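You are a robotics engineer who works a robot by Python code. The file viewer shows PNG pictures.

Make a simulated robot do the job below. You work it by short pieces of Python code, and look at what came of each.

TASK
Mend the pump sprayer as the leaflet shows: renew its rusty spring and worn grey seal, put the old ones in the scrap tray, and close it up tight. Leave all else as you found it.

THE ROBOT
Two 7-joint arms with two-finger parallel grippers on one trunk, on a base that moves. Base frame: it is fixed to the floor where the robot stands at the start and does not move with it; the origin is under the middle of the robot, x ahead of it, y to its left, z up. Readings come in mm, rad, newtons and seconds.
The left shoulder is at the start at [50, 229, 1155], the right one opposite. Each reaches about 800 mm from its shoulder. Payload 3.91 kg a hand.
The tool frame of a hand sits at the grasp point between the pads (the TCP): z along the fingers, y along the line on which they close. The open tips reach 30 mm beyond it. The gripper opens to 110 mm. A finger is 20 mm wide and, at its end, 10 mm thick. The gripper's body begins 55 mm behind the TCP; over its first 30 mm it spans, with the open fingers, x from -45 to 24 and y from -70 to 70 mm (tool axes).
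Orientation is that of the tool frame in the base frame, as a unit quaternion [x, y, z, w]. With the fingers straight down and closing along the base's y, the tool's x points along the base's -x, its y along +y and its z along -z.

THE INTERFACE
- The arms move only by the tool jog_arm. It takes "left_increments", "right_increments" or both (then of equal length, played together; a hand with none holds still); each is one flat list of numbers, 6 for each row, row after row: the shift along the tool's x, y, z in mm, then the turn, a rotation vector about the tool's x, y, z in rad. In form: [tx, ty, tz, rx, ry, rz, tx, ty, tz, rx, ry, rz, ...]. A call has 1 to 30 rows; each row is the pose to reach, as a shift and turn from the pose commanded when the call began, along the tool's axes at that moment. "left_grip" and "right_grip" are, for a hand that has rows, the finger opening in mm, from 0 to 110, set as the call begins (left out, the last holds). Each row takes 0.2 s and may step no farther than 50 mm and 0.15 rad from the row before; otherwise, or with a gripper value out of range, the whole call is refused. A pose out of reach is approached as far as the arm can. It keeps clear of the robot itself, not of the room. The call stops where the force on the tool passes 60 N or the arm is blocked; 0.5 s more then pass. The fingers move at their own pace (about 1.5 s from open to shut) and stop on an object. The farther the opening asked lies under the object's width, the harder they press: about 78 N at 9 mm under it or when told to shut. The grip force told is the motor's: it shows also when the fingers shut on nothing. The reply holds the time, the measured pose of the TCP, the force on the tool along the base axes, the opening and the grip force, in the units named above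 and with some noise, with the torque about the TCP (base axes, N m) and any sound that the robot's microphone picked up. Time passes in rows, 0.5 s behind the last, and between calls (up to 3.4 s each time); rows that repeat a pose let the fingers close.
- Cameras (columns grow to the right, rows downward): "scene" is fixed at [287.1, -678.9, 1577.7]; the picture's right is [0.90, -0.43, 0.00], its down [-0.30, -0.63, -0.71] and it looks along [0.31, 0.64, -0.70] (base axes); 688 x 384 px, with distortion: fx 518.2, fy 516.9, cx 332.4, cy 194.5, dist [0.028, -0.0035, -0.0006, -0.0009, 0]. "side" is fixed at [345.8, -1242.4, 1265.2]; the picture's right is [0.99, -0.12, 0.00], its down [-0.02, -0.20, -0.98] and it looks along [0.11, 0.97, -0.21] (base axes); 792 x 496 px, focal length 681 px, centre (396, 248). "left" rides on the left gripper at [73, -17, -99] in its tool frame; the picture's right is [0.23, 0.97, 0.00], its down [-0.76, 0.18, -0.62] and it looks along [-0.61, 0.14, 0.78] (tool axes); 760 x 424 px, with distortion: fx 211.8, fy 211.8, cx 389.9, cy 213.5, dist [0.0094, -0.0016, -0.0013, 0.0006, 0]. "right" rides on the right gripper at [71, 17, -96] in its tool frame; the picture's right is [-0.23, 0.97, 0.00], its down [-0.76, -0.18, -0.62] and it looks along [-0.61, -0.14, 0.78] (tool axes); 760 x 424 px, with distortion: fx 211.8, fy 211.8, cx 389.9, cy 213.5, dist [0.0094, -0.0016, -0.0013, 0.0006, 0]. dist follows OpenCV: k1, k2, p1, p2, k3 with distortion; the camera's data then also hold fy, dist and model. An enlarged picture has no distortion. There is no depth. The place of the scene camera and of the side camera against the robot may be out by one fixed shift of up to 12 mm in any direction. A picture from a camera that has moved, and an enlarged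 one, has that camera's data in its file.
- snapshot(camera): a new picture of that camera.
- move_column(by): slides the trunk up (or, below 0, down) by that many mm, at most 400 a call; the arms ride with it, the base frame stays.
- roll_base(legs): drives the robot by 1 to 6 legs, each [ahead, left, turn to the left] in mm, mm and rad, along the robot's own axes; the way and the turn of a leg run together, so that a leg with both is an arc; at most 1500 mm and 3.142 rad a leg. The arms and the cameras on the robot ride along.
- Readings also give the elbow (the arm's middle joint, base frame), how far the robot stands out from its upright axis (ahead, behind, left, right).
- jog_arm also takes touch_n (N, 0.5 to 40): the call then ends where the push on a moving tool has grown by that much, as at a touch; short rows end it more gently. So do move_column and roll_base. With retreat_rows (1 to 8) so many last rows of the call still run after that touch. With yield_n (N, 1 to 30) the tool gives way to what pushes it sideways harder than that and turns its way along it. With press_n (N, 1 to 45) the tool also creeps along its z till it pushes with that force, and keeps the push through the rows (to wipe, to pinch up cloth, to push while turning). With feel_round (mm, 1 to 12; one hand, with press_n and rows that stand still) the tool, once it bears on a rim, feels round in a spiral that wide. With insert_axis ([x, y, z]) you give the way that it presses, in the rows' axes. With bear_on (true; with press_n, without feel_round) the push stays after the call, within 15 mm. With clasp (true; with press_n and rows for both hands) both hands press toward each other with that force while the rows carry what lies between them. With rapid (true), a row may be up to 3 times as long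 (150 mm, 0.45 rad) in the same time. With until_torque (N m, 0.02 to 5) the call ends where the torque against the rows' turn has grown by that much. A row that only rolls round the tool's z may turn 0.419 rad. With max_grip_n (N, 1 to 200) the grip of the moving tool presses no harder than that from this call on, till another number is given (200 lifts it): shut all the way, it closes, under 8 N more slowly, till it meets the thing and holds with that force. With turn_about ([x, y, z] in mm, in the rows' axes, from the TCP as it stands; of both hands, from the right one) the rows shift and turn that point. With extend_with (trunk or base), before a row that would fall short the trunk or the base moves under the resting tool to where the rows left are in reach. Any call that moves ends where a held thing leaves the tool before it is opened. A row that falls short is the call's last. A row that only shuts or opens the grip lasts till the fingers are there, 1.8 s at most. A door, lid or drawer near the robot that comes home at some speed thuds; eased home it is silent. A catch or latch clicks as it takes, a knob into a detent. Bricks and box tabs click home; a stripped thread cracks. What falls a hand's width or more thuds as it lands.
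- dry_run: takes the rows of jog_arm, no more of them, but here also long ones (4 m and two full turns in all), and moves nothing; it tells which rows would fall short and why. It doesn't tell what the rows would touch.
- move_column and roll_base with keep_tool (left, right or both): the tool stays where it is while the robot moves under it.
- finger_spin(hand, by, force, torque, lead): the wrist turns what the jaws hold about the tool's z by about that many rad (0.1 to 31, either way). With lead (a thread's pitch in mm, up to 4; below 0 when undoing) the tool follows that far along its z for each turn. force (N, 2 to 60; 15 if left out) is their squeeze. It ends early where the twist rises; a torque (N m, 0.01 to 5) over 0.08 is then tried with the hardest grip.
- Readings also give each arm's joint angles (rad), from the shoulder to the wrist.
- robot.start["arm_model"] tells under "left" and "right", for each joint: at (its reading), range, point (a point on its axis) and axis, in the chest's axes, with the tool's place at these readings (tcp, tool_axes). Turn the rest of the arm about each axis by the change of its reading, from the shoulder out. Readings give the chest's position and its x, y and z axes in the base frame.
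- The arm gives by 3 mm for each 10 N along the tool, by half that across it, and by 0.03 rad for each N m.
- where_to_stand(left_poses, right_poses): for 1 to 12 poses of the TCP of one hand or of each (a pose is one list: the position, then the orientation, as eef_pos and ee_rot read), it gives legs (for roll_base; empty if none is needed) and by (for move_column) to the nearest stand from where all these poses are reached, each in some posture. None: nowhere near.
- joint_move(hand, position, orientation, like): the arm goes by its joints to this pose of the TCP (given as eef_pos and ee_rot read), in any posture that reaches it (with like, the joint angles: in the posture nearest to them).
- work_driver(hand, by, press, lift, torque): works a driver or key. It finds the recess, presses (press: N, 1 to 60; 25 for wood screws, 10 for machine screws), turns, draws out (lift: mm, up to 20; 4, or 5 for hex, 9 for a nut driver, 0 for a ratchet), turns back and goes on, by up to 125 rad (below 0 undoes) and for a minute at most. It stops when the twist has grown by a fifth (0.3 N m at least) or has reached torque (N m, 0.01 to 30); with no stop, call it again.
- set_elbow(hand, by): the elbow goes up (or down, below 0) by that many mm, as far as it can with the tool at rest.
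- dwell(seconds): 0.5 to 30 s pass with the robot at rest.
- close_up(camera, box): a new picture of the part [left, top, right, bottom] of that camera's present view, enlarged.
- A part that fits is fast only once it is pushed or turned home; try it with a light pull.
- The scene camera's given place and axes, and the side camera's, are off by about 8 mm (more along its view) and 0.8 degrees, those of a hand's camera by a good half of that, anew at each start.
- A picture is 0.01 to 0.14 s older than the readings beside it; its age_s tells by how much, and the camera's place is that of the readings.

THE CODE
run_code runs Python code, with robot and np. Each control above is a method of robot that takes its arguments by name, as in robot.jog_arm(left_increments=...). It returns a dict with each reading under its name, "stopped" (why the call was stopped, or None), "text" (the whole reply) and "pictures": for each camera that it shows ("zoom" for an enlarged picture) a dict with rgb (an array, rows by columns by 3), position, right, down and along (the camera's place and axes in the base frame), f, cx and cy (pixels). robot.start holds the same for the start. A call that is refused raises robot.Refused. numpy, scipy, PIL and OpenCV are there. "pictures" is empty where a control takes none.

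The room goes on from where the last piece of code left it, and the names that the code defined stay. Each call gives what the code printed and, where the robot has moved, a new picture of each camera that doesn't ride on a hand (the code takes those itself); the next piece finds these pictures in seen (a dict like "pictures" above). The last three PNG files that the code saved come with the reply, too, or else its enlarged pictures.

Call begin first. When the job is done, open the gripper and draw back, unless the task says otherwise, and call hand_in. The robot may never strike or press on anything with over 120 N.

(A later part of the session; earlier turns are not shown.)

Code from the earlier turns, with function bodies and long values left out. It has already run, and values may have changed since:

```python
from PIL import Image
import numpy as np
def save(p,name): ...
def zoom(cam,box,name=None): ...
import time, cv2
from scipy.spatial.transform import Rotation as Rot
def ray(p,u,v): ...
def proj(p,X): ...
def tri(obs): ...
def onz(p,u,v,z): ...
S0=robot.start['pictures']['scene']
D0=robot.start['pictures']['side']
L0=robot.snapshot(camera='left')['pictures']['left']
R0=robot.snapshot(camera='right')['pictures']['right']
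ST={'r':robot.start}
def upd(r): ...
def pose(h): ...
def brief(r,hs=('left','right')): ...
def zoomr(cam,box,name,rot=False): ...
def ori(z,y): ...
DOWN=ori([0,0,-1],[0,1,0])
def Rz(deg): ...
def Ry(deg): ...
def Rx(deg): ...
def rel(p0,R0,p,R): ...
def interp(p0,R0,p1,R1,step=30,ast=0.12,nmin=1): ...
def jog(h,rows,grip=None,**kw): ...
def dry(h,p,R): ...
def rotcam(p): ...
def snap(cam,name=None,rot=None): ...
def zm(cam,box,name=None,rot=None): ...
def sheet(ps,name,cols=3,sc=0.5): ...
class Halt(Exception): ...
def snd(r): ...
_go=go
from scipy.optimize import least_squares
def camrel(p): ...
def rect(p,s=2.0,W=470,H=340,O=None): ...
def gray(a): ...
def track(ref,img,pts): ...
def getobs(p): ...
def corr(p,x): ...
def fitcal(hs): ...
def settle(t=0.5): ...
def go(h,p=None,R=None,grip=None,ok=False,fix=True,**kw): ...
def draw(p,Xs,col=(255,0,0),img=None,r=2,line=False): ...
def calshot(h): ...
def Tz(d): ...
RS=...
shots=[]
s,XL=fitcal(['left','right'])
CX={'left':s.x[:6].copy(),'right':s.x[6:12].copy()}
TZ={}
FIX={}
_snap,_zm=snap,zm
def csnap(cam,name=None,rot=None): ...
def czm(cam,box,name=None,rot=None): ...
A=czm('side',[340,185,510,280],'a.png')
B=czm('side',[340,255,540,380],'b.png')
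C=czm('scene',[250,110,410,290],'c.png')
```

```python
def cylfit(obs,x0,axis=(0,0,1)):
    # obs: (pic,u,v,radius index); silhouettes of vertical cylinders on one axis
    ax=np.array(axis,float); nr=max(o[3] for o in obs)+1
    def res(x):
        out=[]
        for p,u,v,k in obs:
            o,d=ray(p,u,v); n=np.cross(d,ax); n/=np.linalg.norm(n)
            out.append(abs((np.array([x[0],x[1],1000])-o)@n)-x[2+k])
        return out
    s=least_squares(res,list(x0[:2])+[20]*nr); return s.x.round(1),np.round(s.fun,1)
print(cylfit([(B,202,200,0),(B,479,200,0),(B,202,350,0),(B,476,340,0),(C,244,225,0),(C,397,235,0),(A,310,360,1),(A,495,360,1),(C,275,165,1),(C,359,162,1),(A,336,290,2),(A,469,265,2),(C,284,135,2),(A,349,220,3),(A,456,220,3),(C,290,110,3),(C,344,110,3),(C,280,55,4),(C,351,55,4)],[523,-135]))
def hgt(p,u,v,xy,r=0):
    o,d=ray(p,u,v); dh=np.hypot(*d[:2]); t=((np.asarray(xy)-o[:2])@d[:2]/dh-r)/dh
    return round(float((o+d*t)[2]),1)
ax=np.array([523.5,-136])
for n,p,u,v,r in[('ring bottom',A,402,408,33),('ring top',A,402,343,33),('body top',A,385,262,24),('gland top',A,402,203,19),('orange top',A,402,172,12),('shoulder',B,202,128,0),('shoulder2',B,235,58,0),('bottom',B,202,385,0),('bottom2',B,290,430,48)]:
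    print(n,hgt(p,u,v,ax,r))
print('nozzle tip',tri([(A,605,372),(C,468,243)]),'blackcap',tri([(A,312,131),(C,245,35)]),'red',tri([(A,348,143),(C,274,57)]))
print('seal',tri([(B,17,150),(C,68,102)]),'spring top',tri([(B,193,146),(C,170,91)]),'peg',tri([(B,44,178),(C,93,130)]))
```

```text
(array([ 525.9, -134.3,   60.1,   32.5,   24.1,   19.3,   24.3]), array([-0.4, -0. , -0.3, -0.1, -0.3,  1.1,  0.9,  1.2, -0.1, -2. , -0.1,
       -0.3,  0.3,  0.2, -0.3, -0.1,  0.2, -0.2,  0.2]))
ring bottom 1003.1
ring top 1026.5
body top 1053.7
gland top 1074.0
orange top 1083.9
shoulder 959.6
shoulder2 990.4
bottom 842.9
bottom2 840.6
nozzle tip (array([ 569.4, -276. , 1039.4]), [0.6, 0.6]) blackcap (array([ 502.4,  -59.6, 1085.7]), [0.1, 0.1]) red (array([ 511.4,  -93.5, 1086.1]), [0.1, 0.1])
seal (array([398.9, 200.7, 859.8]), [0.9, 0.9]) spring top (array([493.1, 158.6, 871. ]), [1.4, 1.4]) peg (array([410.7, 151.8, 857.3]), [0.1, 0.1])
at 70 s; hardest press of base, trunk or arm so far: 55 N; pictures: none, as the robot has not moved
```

```python
AX=np.array([525.9,-134.3])
for p,c in((L0,'left'),(R0,'right')): p['rot']=False
L0c=corr(L0,CX['left']);R0c=corr(R0,CX['right']);S0c=corr(S0,CX['scene']);D0c=corr(D0,CX['side'])
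print('bench edge',onz(L0c,15,127,840),onz(L0c,620,96,840),onz(S0c,110,120,840),onz(S0c,378,383,840))
a=onz(S0c,110,120,840);b=onz(S0c,378,383,840); print(np.degrees(np.arctan2(*(a-b)[[0,1]])))
print('basin',[onz(R0c,*uv,100) for uv in[(282,140),(275,107),(244,135),(318,150),(290,177)]])
print('ironing',[onz(R0c,*uv,750) for uv in[(213,180),(100,50),(30,0),(190,197),(0,120)]],'feet',onz(R0c,145,20,0),onz(R0c,240,125,0))
print('tray',[onz(S0c,*uv,875) for uv in[(367,254),(436,305),(390,355),(324,285)]])
print(ST['r']['stands out'],ST['r']['chest position'],ST['r']['chest axes'],ST['r']['robot x, y, heading'])
go('right',[400,-520,1150],Rz(0)*Ry(-5)*DOWN*Tz(150))
p=csnap('right','a.png',rot=False)
```

```text
bench edge [ 607.5 -766.5  840. ] [251.8 448.8 840. ] [251.4 452.9 840. ] [ 500.7 -392.7  840. ]
-16.426584144404327
basin [array([ 520.1, -999.9,  100. ]), array([ 364.5, -944.6,  100. ]), array([  449.8, -1185.1,   100. ]), array([ 616.6, -832.4,  100. ]), array([  735.8, -1075.3,   100. ])]
ironing [array([ 428.8, -862.1,  750. ]), array([ 142.7, -864. ,  750. ]), array([  62.6, -910. ,  750. ]), array([ 461.6, -968.1,  750. ]), array([  188.4, -1221.5,   750. ])] feet [  -64.3 -1359.1     0. ] [  412.3 -1245.1     0. ]
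tray [array([ 588.1, -195.4,  875. ]), array([ 636.8, -334.3,  875. ]), array([ 527.4, -376.8,  875. ]), array([ 493.4, -221.8,  875. ])]
[625.0, 295.0, 344.0, 598.0] [-0.1, -1.1, 1078.5] [[1.0, -0.0014, 0.0], [0.0014, 1.0, 0.0], [0.0, 0.0, 1.0]] [1.0, -0.0, -0.0]
right at [ 399.8 -520.1 1150.7] err [-0.2 -0.1  0.7] ang 0.002 F [-0.03, 0.08, 0.4] gap 109.7 gf 0.0 elb [ 127. -512. 1181.]
at 74 s; hardest press of base, trunk or arm so far: 55 N; pictures: scene, side, a.png
```

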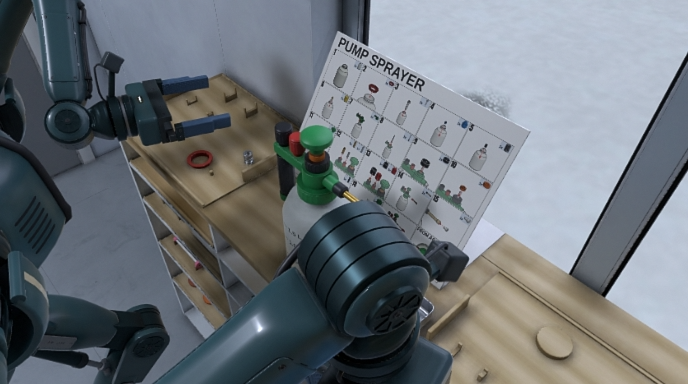

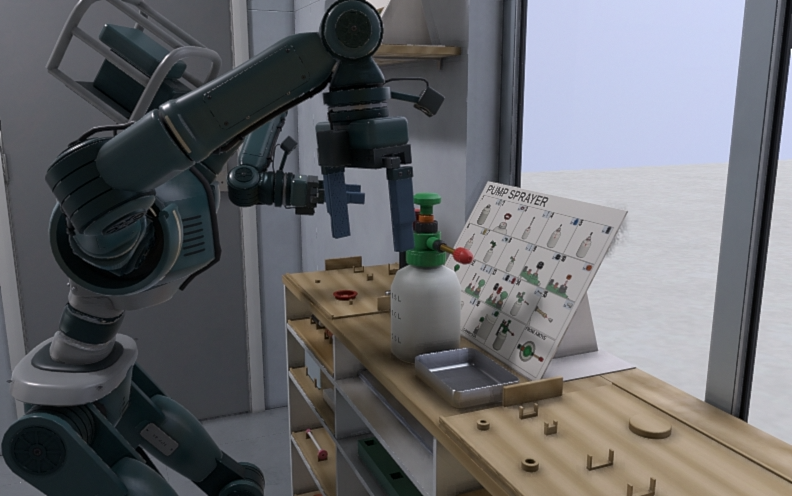

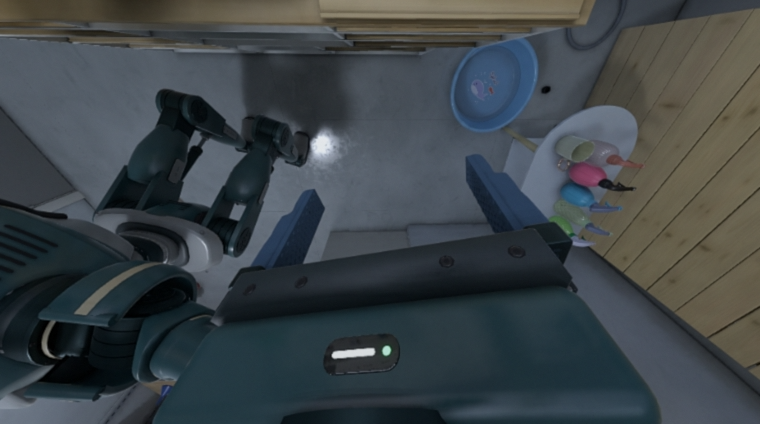

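```python
TH=np.radians(16.4); U=np.array([np.cos(TH),np.sin(TH),0]); V=np.array([-np.sin(TH),np.cos(TH),0]); Z=np.array([0,0,1.])
def uvz(p): p=np.asarray(p,float); return np.array([p@U,p@V,p[2]]).round(1)
def W(u,v,z): return u*U+v*V+z*Z
sc=corr(seen['scene'],CX['scene']); sd=corr(seen['side'],CX['side'])
print('left knee',tri([(p,175,100),(sc,140,335)]))
for z in(100,300,450,550): print(z,'R',uvz(onz(p,265,116,z)),'wheel',uvz(onz(p,308,135,z)),'L',uvz(onz(p,172,90,z)))
print('bench foot',uvz(onz(p,300,55,0)),uvz(onz(p,200,52,0)),'top',uvz(onz(p,400,24,840)))
print('basin',uvz(onz(p,450,100,100)),'iron',uvz(onz(p,530,185,700)),uvz(onz(p,505,180,300)))
print('bottle',uvz([*AX,0]))
```

```text
left knee (array([145.6, 221.3, 332.3]), [15.9, 15.9])
100 R [116.9 -11.5 100. ] wheel [  26.2 -204.7  100. ] L [225.4 378.9 100. ]
300 R [ 149.8 -114.   300. ] wheel [  74.6 -274.1  300. ] L [239.7 209.4 300. ]
450 R [ 174.4 -191.   450. ] wheel [ 110.9 -326.3  450. ] L [250.3  82.2 450. ]
550 R [ 190.8 -242.3  550. ] wheel [ 135.1 -360.9  550. ] L [257.4  -2.6 550. ]
bench foot [ 365.6 -210.3    0. ] [372.4 249.7   0. ] top [ 365.6 -633.6  840. ]
basin [ 189.1 -928.7  100. ] iron [   25.4 -1041.1   700. ] [ -145.5 -1209.1   300. ]
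bottle [ 466.6 -277.3    0. ]
at 74 s; hardest press of base, trunk or arm so far: 55 N; pictures: none, as the robot has not moved
```

```python
go('left',[380,230,1060],Ry(-80)*DOWN*Tz(-180))
print(ST['r']['left_joint angles'])
r=upd(robot.roll_base(legs=[[0,0,float(TH)],[0,-260,0]])); snd(r); brief(r); settle(); print(ST['r']['robot x, y, heading'],ST['r']['chest position'],ST['r']['chest axes'],ST['r']['left_elbow'],ST['r']['right_elbow'])
```

```text
>> left hand out of reach, approached as far as the arm can row 2 (row 2: joint 4 at its end (1 is at the shoulder); short by 27.0 mm and 0.017 rad)
left at [ 397.1   70.2 1095.8] err [  17.1 -159.8   35.8] ang 0.072 F [-0.03, -0.2, -0.14] gap 110.2 gf 0.0 elb [ 252.  298. 1301.] 
[2.429, 0.284, -2.039, 2.51, -2.405, 1.717, 2.311]
left pos [ 434.4  -69.1 1094.3] q [ 0.735  0.109  0.663 -0.097] F [0.1, 0.7, 0.0] T [0.0, 0.03, -0.01] gap 110.2 gf 0.1
right pos [ 600.5 -634.  1150.8] q [0.919 0.392 0.042 0.006] F [0.0, 0.0, -0.4] T [0.01, 0.02, 0.03] gap 109.7 gf 0.2
[72.7, -246.4, 0.282] [71.7, -247.4, 1078.1] [[0.9603, 0.2789, 0.0], [-0.2789, 0.9603, 0.0], [0.0, 0.0, 1.0]] [231.5, 112.0, 1299.7] [335.0, -701.4, 1184.0]
at 80 s; hardest press of base, trunk or arm so far: 55 N; pictures: scene, side
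```

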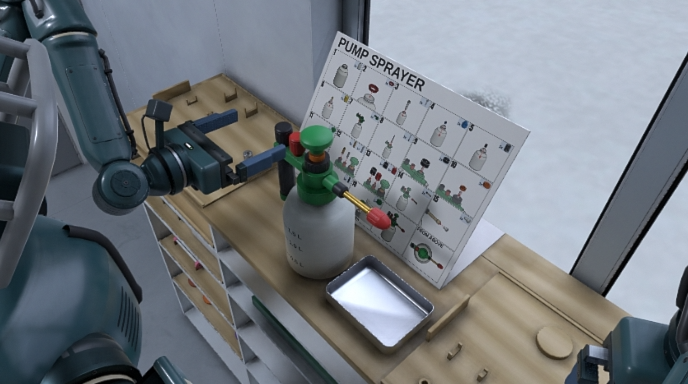

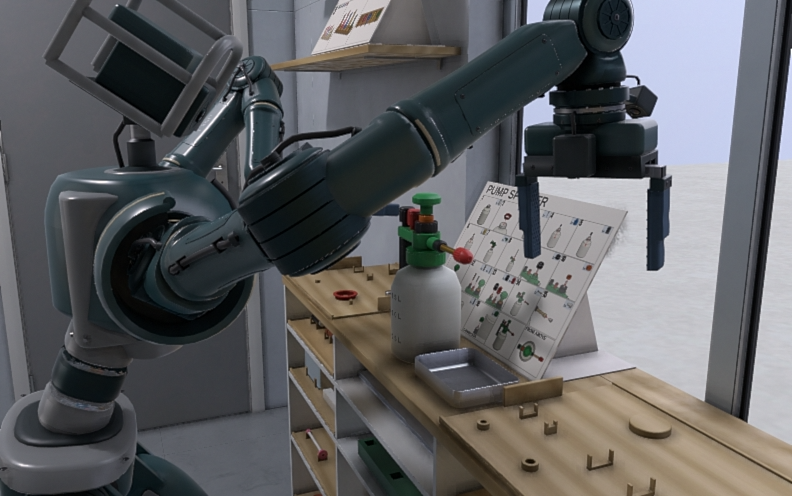

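```python
RB=Rz(16.4)
def go(h,p=None,R=None,grip=None,ok=False,fix=True,check=True,**kw):
    p0,R0=pose(h)
    p=p0 if p is None else np.asarray(p,float); R=R0 if R is None else R
    q=kw.pop('quiet',False)
    if check and (np.linalg.norm(p-p0)>15 or (R0.inv()*R).magnitude()>0.1):
        t=dry(h,p,R)
        if 'every row' not in t: raise Halt('dry: '+t)
    def chk(r):
        snd(r)
        if any('leant' in k or 'out of reach' in k for k in r) or (r['stopped'] and not ok):
            brief(r,[h]); raise Halt(str(r['stopped']))
    r=_go(h,p,R,grip,quiet=True,**kw); chk(r)
    if not r['stopped']:
        snd(settle())
        pe,Re=pose(h)
        if fix and (np.linalg.norm(pe-p)>0.8 or (Re.inv()*R).magnitude()>0.006) and np.linalg.norm(pe-p)<12:
            r=_go(h,p,R,None,quiet=True,**{k:v for k,v in kw.items() if k in('touch_n',)}); chk(r); settle()
    pe,Re=pose(h); s=ST['r']
    if not q: print(h,'uvz',uvz(pe),'err',uvz(pe-p),'ang',round(float((Re.inv()*R).magnitude()),3),'Fuvz',uvz(s.get(h+'_mean force',s[h+'_force'])),'gap',s[h+'_finger_gap'],'gf',s[h+'_gripper_force'],'elb',uvz(s[h+'_elbow']).round(),'STOP '+str(r['stopped']) if r['stopped'] else '')
    return r
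def HOR(head,tilt=0,roll=180):
    "fingers along heading (deg from bench normal, + left), tilted down by tilt; roll 180: camera on top"
    return RB*Rz(head)*Ry(-90+tilt)*DOWN*Tz(roll)
print(uvz(pose('left')[0]))
go('left',W(375,-170,1010),HOR(-10,3))
go('left',W(335,-215,930),HOR(-25,0))
p=csnap('left','a.png',rot=False)
```

```text
[ 395.9 -188.8 1092.9]
Traceback (most recent call last):
  File "code27", line 27, in <module>
    go('left',W(375,-170,1010),HOR(-10,3))
    ~~^^^^^^^^^^^^^^^^^^^^^^^^^^^^^^^^^^^^
  File "code27", line 9, in go
    if 'every row' not in t: raise Halt('dry: '+t)
                             ^^^^^^^^^^^^^^^^^^^^^
Halt: dry: left hand would fall short: row 1, 2 (row 1: joint 4 at its end (1 is at the shoulder); short by 42.0 mm and 0.087 rad; the last pose is in reach with the trunk moved by 100.0 mm; with extend_with the robot looks for a place from which the rows are in reach)
at 80 s; hardest press of base, trunk or arm so far: 55 N; pictures: scene, side
```

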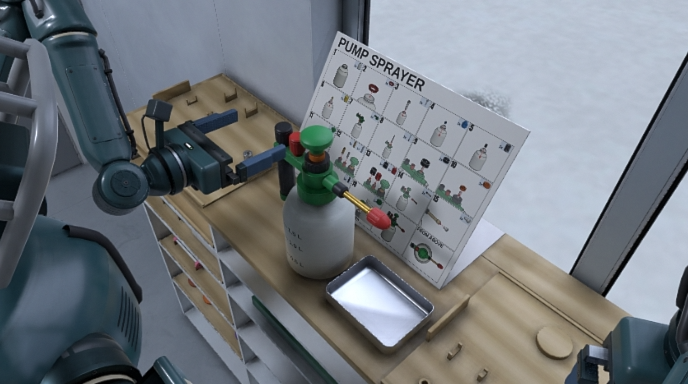

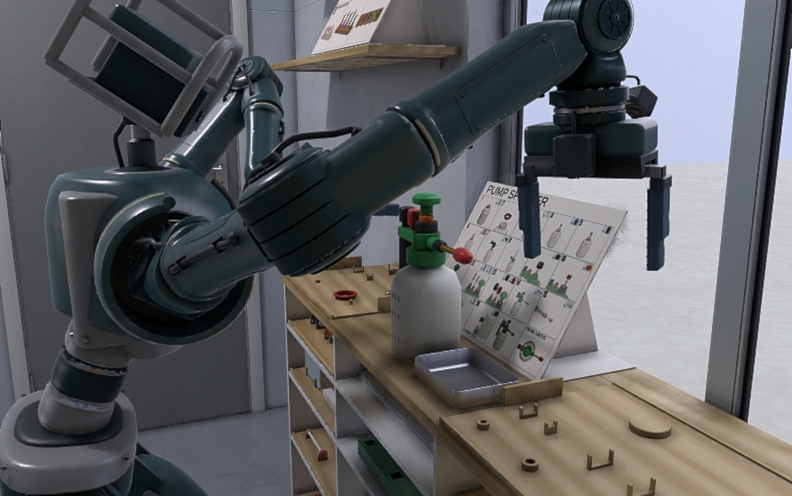

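```python
AM=robot.start['arm_model']
def chest():
    r=ST['r']; return np.array(r['chest position']),np.array(r['chest axes'])
print(chest())
def fk(h,q,dz=0,dxy=(0,0)):
    m=AM[h]; Rm=np.eye(3); t=np.zeros(3); pts=[];axs=[]
    for i in range(7):
        a=np.array(m['axis'][i]);a/=np.linalg.norm(a);p=np.array(m['point'][i])
        pts.append(Rm@p+t); axs.append(Rm@a)
        Ri=Rot.from_rotvec(a*(q[i]-m['at'][i])).as_matrix()
        t=t+Rm@(p-Ri@p); Rm=Rm@Ri
    c,A=chest(); A=A.T if A[0,1]>0 else A
    c=c+[dxy[0],dxy[1],dz]
    T=np.array(m['tool_axes']).T
    return c+A@(Rm@np.array(m['tcp'])+t), Rot.from_matrix(A@Rm@T), c+np.array(pts)@A.T, np.array(axs)@A.T
for h in('left','right'):
    q=ST['r'][h+'_joint angles']; t,R,P,_=fk(h,q); print(h,q,t.round(1),pose(h)[0],(R.inv()*pose(h)[1]).magnitude(),P[3].round(),ST['r'][h+'_elbow'])
def ik(h,p,R,q0,dz=0,dxy=(0,0),w=0.02):
    lo,hi=np.array(AM[h]['range']).T; q0=np.clip(q0,lo+1e-3,hi-1e-3)
    def res(q):
        t,Rq,_,_=fk(h,q,dz,dxy); return np.concatenate([(t-p)/100,(Rq.inv()*R).as_rotvec()*2,w*(q-q0)*0.2])
    s=least_squares(res,q0,bounds=(lo,hi),max_nfev=60)
    return s.x,np.linalg.norm(s.fun[:3])*100,np.linalg.norm(s.fun[3:6])/2
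def iks(h,p,R,n=14,dz=0,dxy=(0,0),show=True):
    lo,hi=np.array(AM[h]['range']).T; rng=np.random.default_rng(0); out=[]
    for k in range(n):
        q,e,a=ik(h,p,R,np.array(ST['r'][h+'_joint angles']) if k==0 else lo+(hi-lo)*(0.15+0.7*rng.random(7)),dz,dxy)
        if e<2 and a<0.02: out.append((min((q-lo).min(),(hi-q).min()),q,k))
    out.sort(key=lambda x:-x[0])
    if show:
        for m,q,k in out[:6]: print('  k',k,'margin',round(m,2),q.round(2),'elb',uvz(fk(h,q,dz,dxy)[2][3]).round())
        if not out: print('  none')
    return out
BU=uvz([*AX,0])
def bpose(head,back,z,tilt=0):
    R=HOR(head,tilt); d=R.apply([0,0,1]); return np.array([*AX,z])-d*back,R
for head in(-10,-25,-45):
    print(head); iks('left',*bpose(head,54,898))
```

```text
(array([  71.7, -247.4, 1078.1]), array([[ 0.9603,  0.2789,  0.    ],
       [-0.2789,  0.9603,  0.    ],
       [ 0.    ,  0.    ,  1.    ]]))
left [2.429, 0.284, -2.039, 2.51, -2.405, 1.717, 2.311] [ 433.   -69.1 1093.5] [ 433.1  -69.3 1092.9] 0.00453170892189247 [ 233.  111. 1301.] [231.5, 112.0, 1299.7]
right [2.601, 1.192, -2.1, 1.283, -1.367, 2.009, -0.48] [ 600.9 -633.5 1149.3] [ 602.3 -634.1 1149.7] 0.0017221227008012317 [ 335. -703. 1185.] [335.0, -701.4, 1184.0]
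-10
  k 1 margin 0.36 [ 0.64  0.36 -1.44  2.15 -0.84 -1.45 -1.82] elb [229.  60. 840.]
  k 8 margin 0.36 [ 0.65  0.36 -1.46  2.15 -0.84 -1.46 -1.81] elb [232.  60. 843.]
  k 12 margin 0.36 [ 0.58  0.35 -1.4   2.15 -0.86 -1.41 -1.85] elb [217.  58. 831.]
  k 9 margin 0.36 [ 0.55  0.34 -1.37  2.15 -0.88 -1.39 -1.87] elb [209.  56. 826.]
  k 13 margin 0.36 [ 0.29  0.26 -1.14  2.15 -0.96 -1.17 -2.04] elb [145.  33. 789.]
  k 3 margin 0.36 [-0.08  0.01 -0.83  2.15 -1.03 -0.79 -2.34] elb [ 38. -40. 768.]
-25
  k 12 margin 0.28 [ 1.11  0.56 -1.85  2.24 -0.67 -1.35 -1.43] elb [293. 118. 952.]
  k 3 margin 0.28 [ 0.06  0.29 -0.81  2.24 -0.62 -0.68 -2.38] elb [ 81.  47. 778.]
  k 8 margin 0.28 [ 0.82  0.59 -1.56  2.24 -0.72 -1.19 -1.63] elb [247. 126. 895.]
  k 4 margin 0.28 [ 0.38  0.5  -1.12  2.24 -0.73 -0.92 -1.97] elb [161. 104. 820.]
  k 1 margin 0.28 [ 0.59  0.57 -1.34  2.24 -0.74 -1.06 -1.79] elb [206. 121. 855.]
  k 7 margin 0.28 [ 0.28  0.46 -1.03  2.24 -0.72 -0.85 -2.07] elb [140.  92. 806.]
-45
  k 3 margin 0.31 [ 0.35  0.68 -0.92  2.2  -0.27 -0.38 -2.2 ] elb [149. 153. 847.]
  k 12 margin 0.31 [ 1.21  0.8  -1.87  2.2  -0.85 -0.78 -1.17] elb [263. 180. 991.]
  k 7 margin 0.31 [ 0.56  0.77 -1.15  2.2  -0.56 -0.46 -1.79] elb [182. 174. 883.]
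  k 1 margin 0.31 [ 0.98  0.83 -1.62  2.2  -0.8  -0.66 -1.33] elb [237. 185. 952.]
  k 9 margin 0.31 [ 0.63  0.79 -1.23  2.2  -0.62 -0.49 -1.69] elb [192. 178. 895.]
  k 8 margin 0.31 [ 1.02  0.83 -1.66  2.2  -0.81 -0.68 -1.3 ] elb [241. 185. 959.]
at 80 s; hardest press of base, trunk or arm so far: 55 N; pictures: none, as the robot has not moved
```

```python
MB=np.array([U,V,Z])
def boxd(P,lo,hi):
    d=np.maximum(np.array(lo)-P,P-np.array(hi)); return np.linalg.norm(np.maximum(d,0),axis=1)+np.minimum(d.max(1),0)
def cyld(P,c,r,z0,z1):
    d=np.column_stack([np.hypot(P[:,0]-c[0],P[:,1]-c[1])-r,np.maximum(z0-P[:,2],P[:,2]-z1)]); return np.linalg.norm(np.maximum(d,0),axis=1)+np.minimum(d.max(1),0)
OBS={'bench':lambda P:boxd(P,[364,-930,0],[900,370,846]),
 'shelf':lambda P:boxd(P,[465,30,1340],[720,900,1800]),
 'wall':lambda P:boxd(P,[680,30,0],[1000,2000,3000]),
 'window':lambda P:boxd(P,[850,-2000,0],[1000,2000,3000]),
 'leaflet':lambda P:np.maximum(np.maximum(((600+(P[:,2]-845)*0.40)-P[:,0])*0.93,P[:,2]-1112),np.maximum(P[:,1]+35,-510-P[:,1])),
 'tray':lambda P:boxd(P,[398,-512,840],[520,-350,876]),
 'bottle':lambda P:np.minimum(cyld(P,BU,60,840,990),cyld(P,BU,30,840,1020)),
 'head':lambda P:np.minimum.reduce([cyld(P,BU,33,1000,1122),boxd(P,[450,-430,1025],[484,-277,1055]),boxd(P,[450,-277,915],[484,-183,1090])+1000*(P[:,2]<0)])}
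def handpts(h,gap=110):
    s=-1 if h=='left' else 1; L=[]
    for sy in(-1,1):
        for z in(22,5,-15,-35): L.append([0,sy*(gap/2+7),z,11])
    for y in(-50,-17,17,50):
        for x in(-25,4): L.append([x,y,-75,24])
    L+= [[0,0,-110,48],[0,0,-145,48],[78,s*17,-108,26],[55,s*12,-130,14]]
    return np.array(L,float)
def body(h,q,gap=110,**kw):
    t,R,P,_=fk(h,q,**kw); H=handpts(h,gap)
    pts=[t+R.apply(H[:,:3])]; rad=[H[:,3]]; nm=['hand']*len(H)
    for a,b,r,n in((P[1],P[3],58,'upper'),(P[3],P[5],52,'fore')):
        k=np.linspace(0,1,9)[:,None]; pts.append(a+(b-a)*k); rad.append(np.full(9,r)); nm+=[n]*9
    return np.vstack(pts)@MB.T,np.concatenate(rad),nm
def clear(h,qs,skip=(),gap=110,**kw):
    out={}
    for q in np.atleast_2d(qs):
        P,r,nm=body(h,q,gap,**kw)
        for k,f in OBS.items():
            if k in skip: continue
            d=f(P)-r; i=d.argmin()
            if k not in out or d[i]<out[k][0]: out[k]=(round(float(d[i])),nm[i])
    return {k:v for k,v in out.items() if v[0]<80}
def Q(h): return np.array(ST['r'][h+'_joint angles'])
def jline(qa,qb,n=20): return np.linspace(qa,qb,n)
print('now',clear('left',Q('left')))
pT,RT=bpose(-35,150,930)
sol=iks('left',pT,RT,n=20)
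qT=ik('left',pT,RT,np.array([1.0,0.7,-1.7,2.3,-0.7,-1.0,-1.4]))[0]; print(qT.round(2),uvz(fk('left',qT)[2][3]),clear('left',qT))
for q in jline(Q('left'),qT,9): print(uvz(fk('left',q)[0]),clear('left',q))
```

```text
now {'bottle': (65, 'hand'), 'head': (11, 'hand')}
  none
[ 1.35  0.84 -2.22  2.51 -0.92 -1.26 -1.23] [ 261.7  190.6 1018.9] {'bench': (41, 'hand'), 'bottle': (64, 'hand'), 'head': (41, 'hand')}
[ 395.9 -188.6 1093.5] {'bottle': (65, 'hand'), 'head': (11, 'hand')}
[ 373.3 -198.1  984.1] {'bottle': (26, 'hand'), 'head': (45, 'hand')}
[ 309.4 -217.1  908.4] {'bench': (40, 'hand'), 'bottle': (72, 'hand'), 'head': (78, 'hand')}
[ 235.8 -246.7  883.8] {'bench': (62, 'hand')}
[ 187.9 -279.8  904.9] {}
[ 187.7 -303.2  946. ] {}
[ 233.4 -302.   974.4] {}
[ 299.8 -265.9  967. ] {'bench': (70, 'hand'), 'bottle': (33, 'hand'), 'head': (72, 'hand')}
[ 351.  -194.   921.9] {'bench': (41, 'hand'), 'bottle': (64, 'hand'), 'head': (41, 'hand')}
at 80 s; hardest press of base, trunk or arm so far: 55 N; pictures: none, as the robot has not moved
```

```python
print(clear('left',Q('left'),dz=80),clear('right',Q('right'),dz=80))
r=upd(robot.move_column(by=80)); snd(r); settle()
pT,RT=bpose(-35,130,900)
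sol=iks('left',pT,RT,n=20)
qT=ik('left',pT,RT,np.array([0.8,0.7,-1.5,2.3,-0.7,-1.0,-1.4]))[0]; print(qT.round(2),uvz(fk('left',qT)[2][3]),clear('left',qT))
for q in jline(Q('left'),qT,9): print(uvz(fk('left',q)[0]),clear('left',q))
```

```text
{'head': (43, 'hand')} {}
  k 3 margin 0.29 [-0.29  0.51 -0.62  2.22 -0.81 -0.2  -2.12] elb [-12. 115. 888.]
  k 19 margin 0.29 [ 1.05  0.76 -2.14  2.22 -1.1  -1.2  -1.15] elb [ 250.  174. 1030.]
  k 12 margin 0.29 [ 0.84  0.83 -1.91  2.22 -1.14 -1.06 -1.23] elb [ 213.  188. 1004.]
  k 18 margin 0.29 [-0.26  0.55 -0.66  2.22 -0.92 -0.24 -1.98] elb [ -2. 124. 892.]
  k 8 margin 0.29 [ 0.62  0.86 -1.66  2.22 -1.17 -0.91 -1.3 ] elb [176. 195. 980.]
  k 13 margin 0.29 [ 0.07  0.78 -1.04  2.22 -1.19 -0.55 -1.52] elb [ 77. 177. 926.]
[ 0.65  0.86 -1.7   2.22 -1.17 -0.94 -1.29] [181.2 194.1 983.5] {'bench': (23, 'hand'), 'bottle': (54, 'hand'), 'head': (32, 'hand')}
[ 397.3 -187.1 1174.2] {'head': (44, 'hand')}
[ 380.1 -212.6 1065.2] {'bottle': (46, 'hand'), 'head': (31, 'hand')}
[ 325.3 -246.5  989.9] {'bottle': (41, 'hand'), 'head': (61, 'hand')}
[ 263.4 -284.5  962.2] {'bottle': (76, 'hand')}
[ 226.4 -317.6  973.9] {}
[ 232.1 -334.5  998.3] {}
[ 275.1 -324.2 1003.9] {'bottle': (65, 'hand')}
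[ 329.3 -280.1  970.5] {'bench': (61, 'hand'), 'bottle': (2, 'hand'), 'head': (45, 'hand')}
[ 360.1 -202.8  900. ] {'bench': (23, 'hand'), 'bottle': (54, 'hand'), 'head': (32, 'hand')}
at 82 s; hardest press of base, trunk or arm so far: 55 N; pictures: scene, side
```

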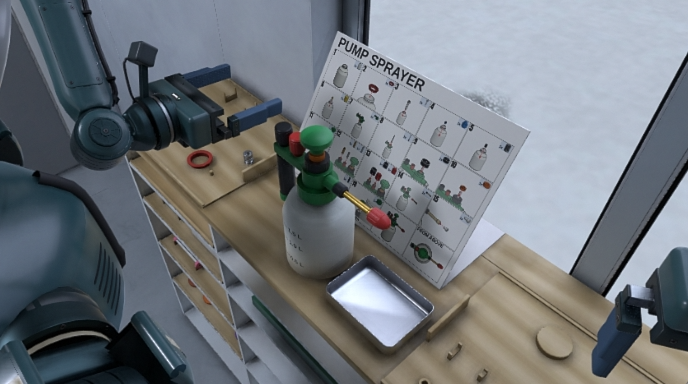

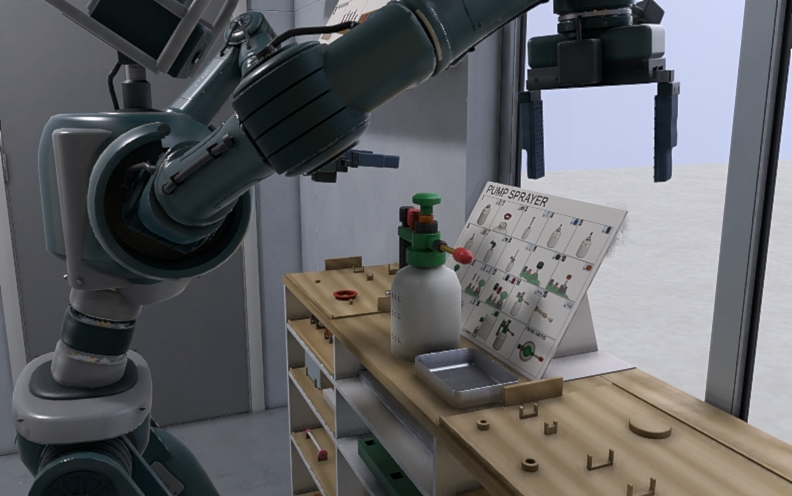

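```python
def selfd(P,r,nm):
    c=uvz(chest()[0]); nm=np.array(nm)
    d=np.minimum.reduce([boxd(P,c+[-130,-150,-200],c+[150,150,90]),boxd(P,c+[-100,-110,90],c+[190,110,420]),boxd(P,[c[0]-130,c[1]-130,0],[c[0]+110,c[1]+130,c[2]])])-r
    return d[nm!='upper'].min()
def minclear(h,qs,gap=110,skip=(),extra=None):
    oh='right' if h=='left' else 'left'; PO,ro,_=body(oh,Q(oh),ST['r'][oh+'_finger_gap'])
    out=[]
    for q in qs:
        P,r,nm=body(h,q,gap)
        if extra is not None:
            t,R,_,_=fk(h,q); E=np.asarray(extra,float); P=np.vstack([P,(t+R.apply(E[:,:3]))@MB.T]); r=np.concatenate([r,E[:,3]]); nm=nm+['held']*len(E)
        d=min((f(P)-r).min() for k,f in OBS.items() if k not in skip)
        do=(np.linalg.norm(P[:,None]-PO[None],axis=2)-r[:,None]-ro[None]).min()
        out.append(min(d,selfd(P,r,nm)+25,do))
    return np.array(out)
def plan(h,qT,want=55,tries=250,seed=0,**kw):
    q0=Q(h); lo,hi=np.array(AM[h]['range']).T; rng=np.random.default_rng(seed)
    c0,c1=minclear(h,[q0,qT],**kw)
    def score(v):
        way=[q0]+list(v)+[qT]; qs=np.vstack([jline(a,b,max(4,int(np.abs(a-b).max()/0.18))) for a,b in zip(way[:-1],way[1:])])
        c=minclear(h,qs,**kw)
        need=np.minimum(want,np.minimum(c0-3+np.abs(qs-q0).max(1)*60,c1-3+np.abs(qs-qT).max(1)*60))
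        L=sum(np.linalg.norm(a-b) for a,b in zip(way[:-1],way[1:]))
        return np.maximum(need-c,0).max()*1.0+np.maximum(need-c,0).mean()*3+L,np.maximum(need-c,0).max()
    s,vio=score([])
    if vio<=0: return [qT],0
    best=np.array([q0+(qT-q0)/3,q0+(qT-q0)*2/3]); bs,bv=score(best)
    for k in range(tries):
        v=np.clip(best+rng.normal(size=(2,7))*rng.choice([0.08,0.2,0.45])*(rng.random((2,7))<0.5),lo+0.1,hi-0.1); s,vio=score(v)
        if s<bs: best,bs,bv=v,s,vio
        if bv<=0 and k>80: break
    return list(best)+[qT],bv
def jrun(h,way,stepq=0.7):
    q0=Q(h)
    for qn in way:
        n=int(np.ceil(np.abs(qn-q0).max()/stepq))
        for q in np.linspace(q0,qn,n+1)[1:]:
            t,R,_,_=fk(h,q)
            r=upd(robot.joint_move(hand=h,position=[float(x) for x in t],orientation=[float(x) for x in R.as_quat()],like=[float(x) for x in q])); snd(r)
            dq=np.abs(Q(h)-q).max()
            if r['stopped'] or any('leant' in k for k in r) or dq>0.35: brief(r,[h]); raise Halt('jrun %s dq %.2f %s'%(r['stopped'],dq,Q(h)))
        q0=qn
    settle(); print(h,'uvz',uvz(pose(h)[0]),'q',Q(h).round(2),'elb',uvz(ST['r'][h+'_elbow']).round())
pT,RT=bpose(-35,150,915)
qT=ik('left',pT,RT,np.array([0.8,0.8,-1.8,2.3,-1.1,-1.0,-1.3]))[0]; print(qT.round(2))
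t0=time.time(); way,vio=plan('left',qT); print(vio,time.time()-t0,np.round(way,2))
pts=[Q('left')]+way
for a,b in zip(pts[:-1],pts[1:]):
    for q in jline(a,b,4)[1:]: print(uvz(fk('left',q)[0]),uvz(fk('left',q)[2][3]).round(),minclear('left',[q]).round())
```

```text
[ 0.76  0.91 -1.84  2.31 -1.17 -1.02 -1.28]
11.613634976883901 8.838675260543823 [[ 1.49  0.37 -1.52  2.36 -2.43  0.73  1.73]
 [ 0.63  1.21 -1.32  2.41 -1.29  0.21 -0.06]
 [ 0.76  0.91 -1.84  2.31 -1.17 -1.02 -1.28]]
[ 367.6 -271.  1091. ] [ 311.   48. 1309.] [32.]
[ 311.4 -343.3 1059.6] [ 342.   56. 1224.] [47.]
[ 265.9 -389.7 1078.3] [ 346.   64. 1134.] [56.]
[ 273.4 -329.2 1024.7] [ 294.  143. 1066.] [65.]
[ 273.  -266.4  981.5] [ 213.  209. 1038.] [76.]
[ 272.7 -194.1  935.5] [ 130.  256. 1058.] [54.]
[ 305.3 -212.2  941.4] [ 150.  241. 1037.] [46.]
[ 330.8 -209.9  933.8] [ 170.  224. 1019.] [45.]
[ 343.7 -191.3  915. ] [ 190.  204. 1005.] [35.]
at 82 s; hardest press of base, trunk or arm so far: 55 N; pictures: none, as the robot has not moved
```

```python
jrun('left',way)
p=csnap('left','a.png',rot=False); PL=p
```

```text
left uvz [ 342.2 -191.5  915.2] q [ 0.7   0.92 -1.78  2.3  -1.18 -0.99 -1.29] elb [ 180.  206. 1002.]
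at 92 s; hardest press of base, trunk or arm so far: 55 N; pictures: scene, side, a.png
```

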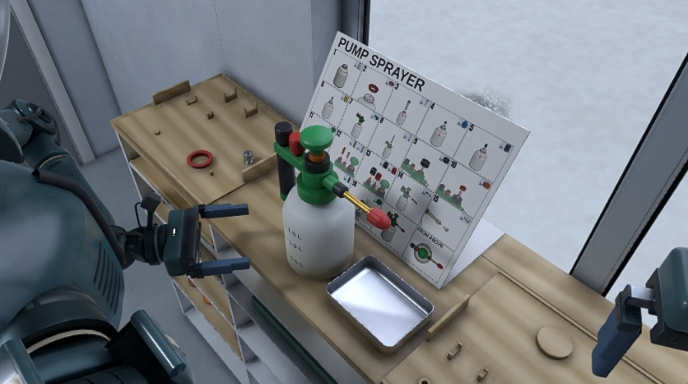

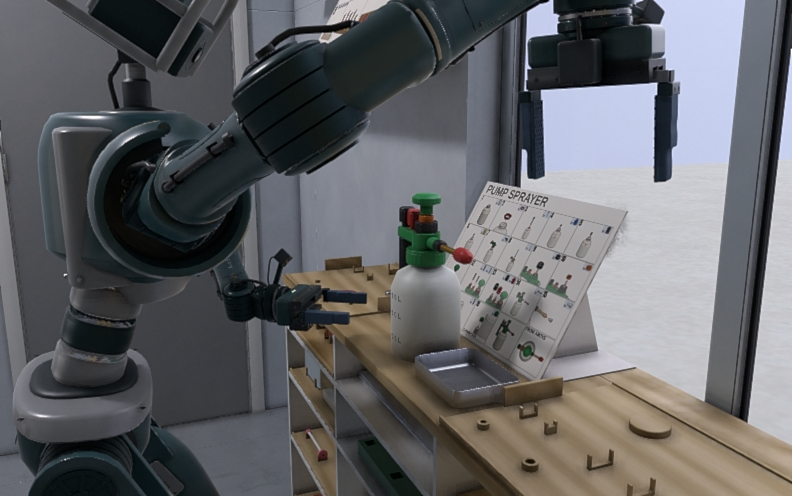

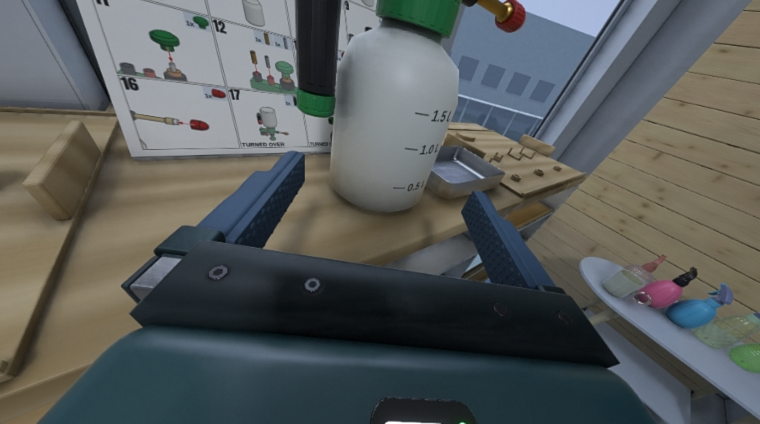

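```python
PZ=czm('left',[260,0,500,220],'a.png',rot=False)
def circ(c,r,z=None,n=48,R=None):
    a=np.linspace(0,2*np.pi,n+1); P=np.column_stack([r*np.cos(a),r*np.sin(a),0*a])
    if R is not None: P=R.apply(P)
    return P+(np.array([c[0],c[1],z]) if z is not None else np.asarray(c))
img=None
for r_,z_ in[(60,850),(60,900),(60,960),(46,990),(32.5,1003),(52,840)]: img=draw(PZ,circ(AX,r_,z_),(255,0,0),img,line=True)
for z_ in(915,930): img=draw(PZ,circ([502.4,-59.6],13,z_),(255,255,0),img,line=True)
Image.fromarray(img).save('b.png')
```

```text
at 92 s; hardest press of base, trunk or arm so far: 55 N; pictures: a.png, b.png
```

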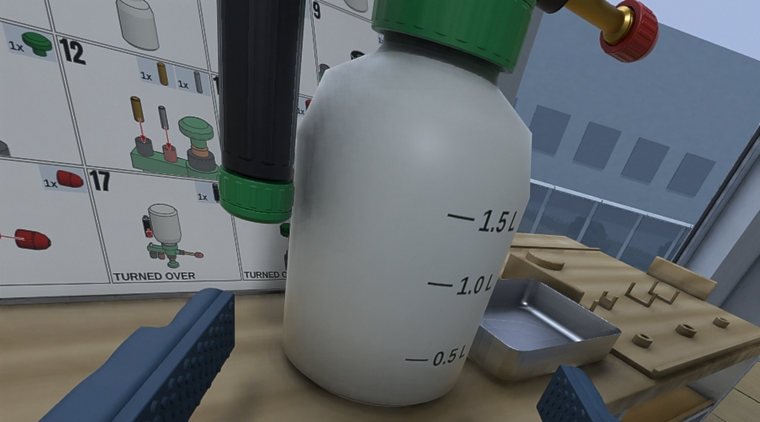

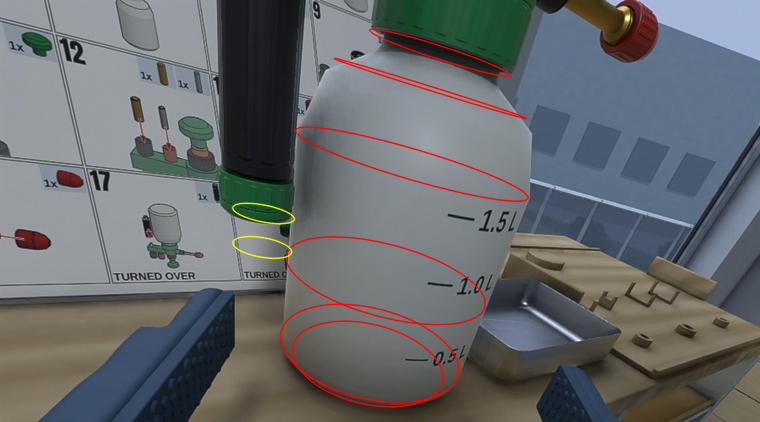

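```python
print(cylfit([(B,202,200,0),(B,479,200,0),(B,202,350,0),(B,476,340,0),(C,244,225,0),(C,397,235,0),(A,310,360,1),(A,495,360,1),(A,336,290,2),(A,469,265,2),(A,349,220,3),(A,456,220,3),(PZ,286,290,0),(PZ,295,140,0),(PZ,528,200,0),(PZ,488,305,0),(PZ,374,15,1),(PZ,527,35,1)],[523,-135]))
def DN(az): 
    "fingers down; az = bench azimuth (deg) of the tool's +x (camera side); 180 = camera toward the robot"
    return RB*Rz(az-180)*DOWN
for az in(90.8,-89.2):
    for z_ in(1075,1240):
        print(az,z_); o=iks('right',np.array([*AX,z_]),DN(az),n=10)
```

```text
(array([ 525.7, -135.6,   60. ,   33.2,   23.9,   19.2]), array([-0.3, -0.1, -0.2, -0.2, -0. ,  0.6,  0.1,  0.3,  0.2, -0.2,  0.4,
       -0.4, -0.3,  0.9, -0.6,  0.3, -0.5,  0.1]))
90.8 1075
  k 0 margin 0.52 [ 2.    0.24 -1.82  1.47 -1.14  1.48 -0.44] elb [ 327. -543. 1283.]
  k 8 margin 0.5 [ 1.98  0.25 -1.79  1.47 -1.17  1.51 -0.43] elb [ 330. -545. 1276.]
  k 7 margin 0.26 [ 1.73  0.26 -1.45  1.47 -1.43  1.75 -0.36] elb [ 348. -548. 1210.]
90.8 1240
  k 1 margin 0.29 [ 2.35  0.1  -1.94  1.1   2.37 -1.72  2.46] elb [ 274. -500. 1372.]
  k 9 margin 0.24 [ 2.28  0.12 -1.82  1.1  -0.87  1.77 -0.63] elb [ 286. -506. 1358.]
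  k 0 margin 0.2 [ 2.23  0.13 -1.73  1.1  -0.95  1.81 -0.6 ] elb [ 294. -509. 1348.]
  k 8 margin 0.13 [ 2.16  0.14 -1.6   1.1  -1.06  1.87 -0.56] elb [ 306. -511. 1331.]
  k 3 margin 0.09 [ 2.11  0.14 -1.51  1.1   2.01 -1.92  2.61] elb [ 313. -511. 1320.]
  k 5 margin 0.02 [ 2.04  0.13 -1.37  1.1   1.9  -1.99  2.64] elb [ 323. -508. 1302.]
-89.2 1075
  k 0 margin 0.17 [ 2.39  0.01 -2.4   1.47 -0.54  1.14  2.39] elb [ 271. -477. 1376.]
  k 5 margin 0.0 [ 1.48  0.19 -1.1   1.47 -1.72  2.01  2.78] elb [ 355. -528. 1141.]
  k 1 margin 0.0 [ 2.48 -0.11 -2.57  1.47 -0.3   1.07  2.23] elb [ 250. -443. 1391.]
  k 9 margin 0.0 [ 1.48  0.19 -1.1   1.47  1.42 -2.01 -0.36] elb [ 355. -527. 1141.]
-89.2 1240
  k 0 margin 0.31 [ 2.51  0.01 -2.25  1.1  -0.48  1.61  2.31] elb [ 242. -475. 1401.]
  k 1 margin 0.26 [ 2.53 -0.01 -2.31  1.1  -0.43  1.59  2.28] elb [ 236. -469. 1406.]
  k 3 margin 0.04 [ 2.06  0.13 -1.41  1.1   1.93 -1.97 -0.51] elb [ 320. -509. 1307.]
  k 5 margin 0.0 [ 2.02  0.13 -1.34  1.1  -1.27  2.01  2.65] elb [ 325. -507. 1298.]
  k 9 margin 0.0 [ 2.02  0.13 -1.34  1.1   1.87 -2.01 -0.49] elb [ 325. -507. 1298.]
  k 4 margin 0.0 [ 2.02  0.13 -1.34  1.1  -1.27  2.01  2.65] elb [ 325. -507. 1298.]
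at 92 s; hardest press of base, trunk or arm so far: 55 N; pictures: none, as the robot has not moved
```

```python
AX=np.array([525.7,-135.6]); BU=uvz([*AX,0])
go('left',*bpose(-35,120,895))
go('left',*bpose(-35,66,895),step=12)
p=czm('left',[260,60,520,260],'a.png',rot=False)
img=draw(p,circ(AX,60,895),line=True); Image.fromarray(img).save('a.png')
```

```text
left uvz [ 366.4 -208.9  893.8] err [-1.3  0.8 -1.2] ang 0.009 Fuvz [-0.2 -0.  -0. ] gap 110.2 gf 0.1 elb [194. 186. 985.] 
left uvz [ 413.  -239.9  895.1] err [1.  0.8 0.1] ang 0.007 Fuvz [ 0.2  0.2 -0.2] gap 110.2 gf 0.1 elb [228. 153. 982.]
at 97 s; hardest press of base, trunk or arm so far: 55 N; pictures: scene, side, a.png
```

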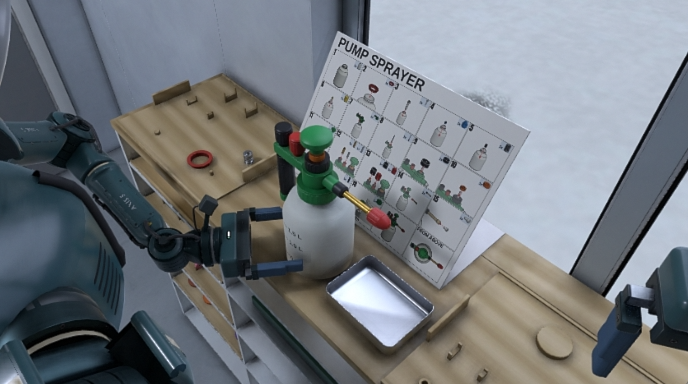

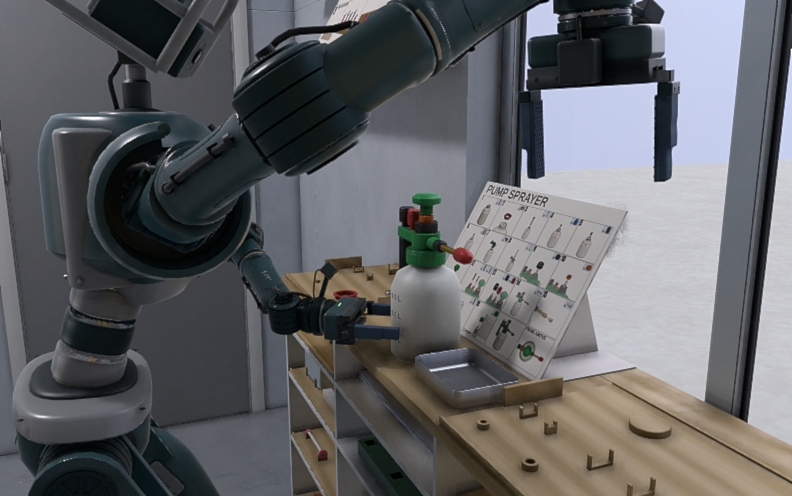

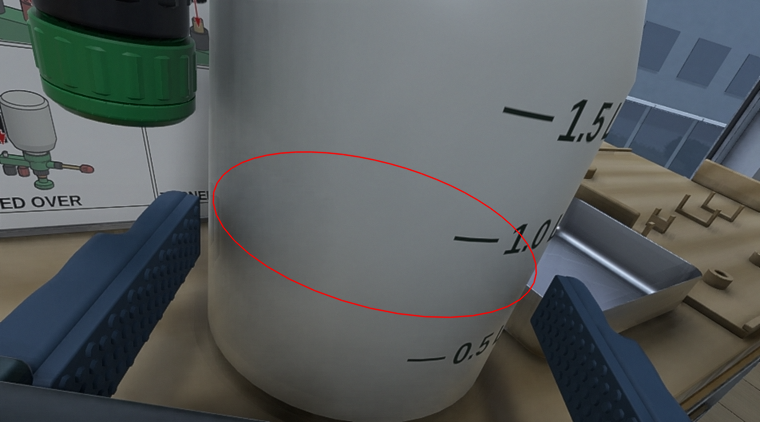

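```python
def mv(h,d=(0,0,0),rv=(0,0,0),n=1,hold=1,grip=None,show=True,ok=True,**kw):
    "relative move from the commanded pose; d, rv in the base frame"
    t,R=pose(h); d=R.inv().apply(np.asarray(d,float)); rv=R.inv().apply(np.asarray(rv,float))
    rows=[list(d*k/n)+list(rv*k/n) for k in range(1,n+1)]; rows+=[rows[-1]]*hold
    r=jog(h,rows,grip,**kw); snd(r)
    if show: st(h,r)
    if any('leant' in k or 'out of reach' in k for k in r) or (r['stopped'] and not ok): raise Halt(str(r['stopped']))
    return r
def st(h,r=None):
    r=r or ST['r']
    print(h,'uvz',uvz(r[h+'_eef_pos']),'F',uvz(r.get(h+'_mean force',r[h+'_force'])),'T',(MB@np.array(r[h+'_wrist_torque'])).round(2),'gap',r[h+'_finger_gap'],'gf',r[h+'_gripper_force'],('STOP '+r['stopped']) if r['stopped'] else '')
RL=HOR(-35); fw=RL.apply([0,0,1]); lf=np.cross(Z,fw)
mv('left',lf*1.0+fw*5,n=2)
mv('left',fw*7,n=7,touch_n=2.0); st('left',settle())
print('back',(np.array([*AX,895])-pose('left')[0])@fw)
p=czm('left',[260,60,520,260],'a.png',rot=False)
img=draw(p,circ(AX,60,895),line=True); Image.fromarray(img).save('a.png')
```

```text
left uvz [ 416.7 -241.1  897.8] F [-0.2  0.1  0.7] T [0.01 0.02 0.  ] gap 110.2 gf 0.0 
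left uvz [ 422.6 -246.1  895.1] F [0.4 0.3 0.1] T [ 0.02  0.02 -0.03] gap 110.2 gf 0.0 
left uvz [ 422.6 -246.2  895.3] F [ 0.2  0.3 -0.3] T [-0.02 -0.04  0.01] gap 110.2 gf 0.1 
back 54.11117431236092
at 100 s; hardest press of base, trunk or arm so far: 55 N; pictures: scene, side, a.png
```

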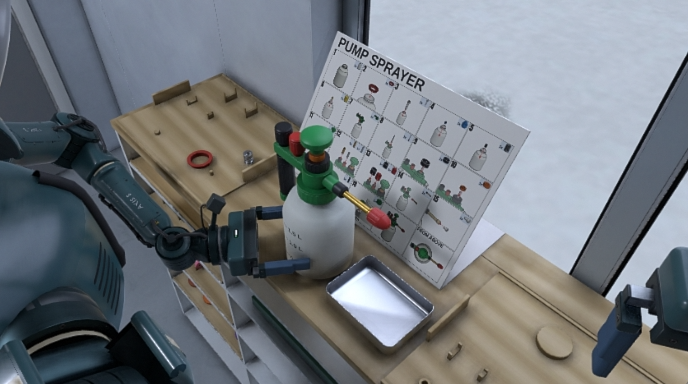

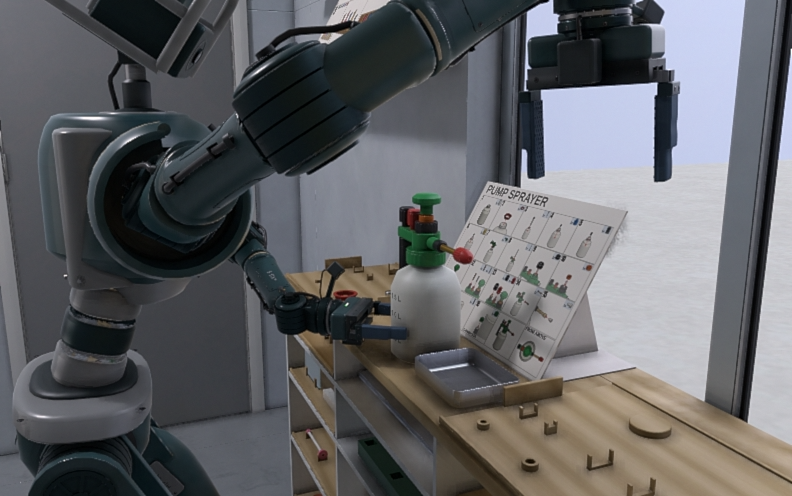

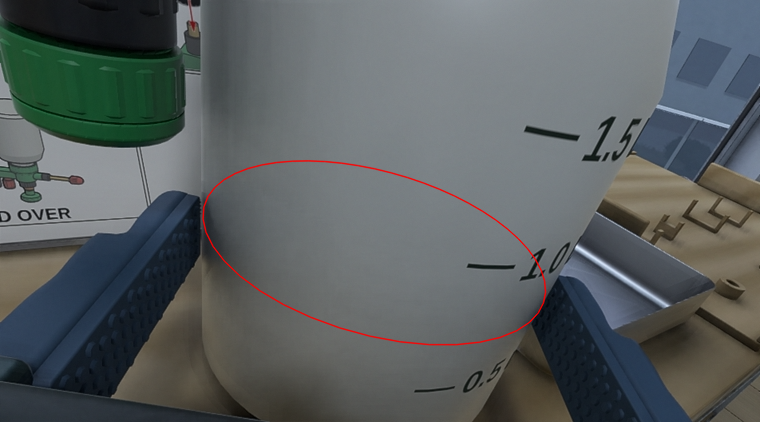

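```python
Bs0=czm('scene',[250,110,410,290],'b.png')
mv('left',fw*3,n=6,touch_n=1.5); st('left',settle())
def grip(h,g,n=5,**kw):
    r=jog(h,[[0]*6]*n,g,**kw); snd(r); st(h,r); return r
grip('left',104); st('left',settle(1.0)); st('left',settle(2.0))
print('back',(np.array([*AX,895])-pose('left')[0])@fw)
p=czm('left',[260,60,520,260],'a.png',rot=False)
img=draw(p,circ(AX,60,895),line=True); Image.fromarray(img).save('a.png')
Bs1=czm('scene',[250,110,410,290],'c.png')
```

```text
>> stopped in row 3 (left hand) the force on the tool changed by as much as was asked; the commanded pose now lies on the row's line, as far along as the tool got
left uvz [ 424.4 -246.5  897. ] F [-0.3  0.5  0.5] T [ 0.    0.   -0.01] gap 110.2 gf 0.1 STOP stopped in row 3 (left hand): the force on the tool changed by as much as was asked; the commanded pose now lies on the row's line, as far along as the tool got
left uvz [ 424.4 -246.5  896.8] F [0.2 0.2 0.1] T [ 0.01 -0.02  0.01] gap 110.2 gf 0.0 
left uvz [ 424.1 -246.5  896.7] F [-0.2  0.   0.1] T [-0.01 -0.02 -0.02] gap 106.4 gf 17.1 
left uvz [ 424.1 -246.5  896.7] F [-0.9  0.1  0.1] T [ 0.01 -0.    0.01] gap 106.4 gf 17.8 
left uvz [ 424.2 -246.5  896.7] F [-0.5  0.1 -0.2] T [-0.03  0.04 -0.02] gap 106.4 gf 17.5 
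back 52.658536718205184
at 106 s; hardest press of base, trunk or arm so far: 55 N; pictures: scene, side, b.png, a.png, c.png
```

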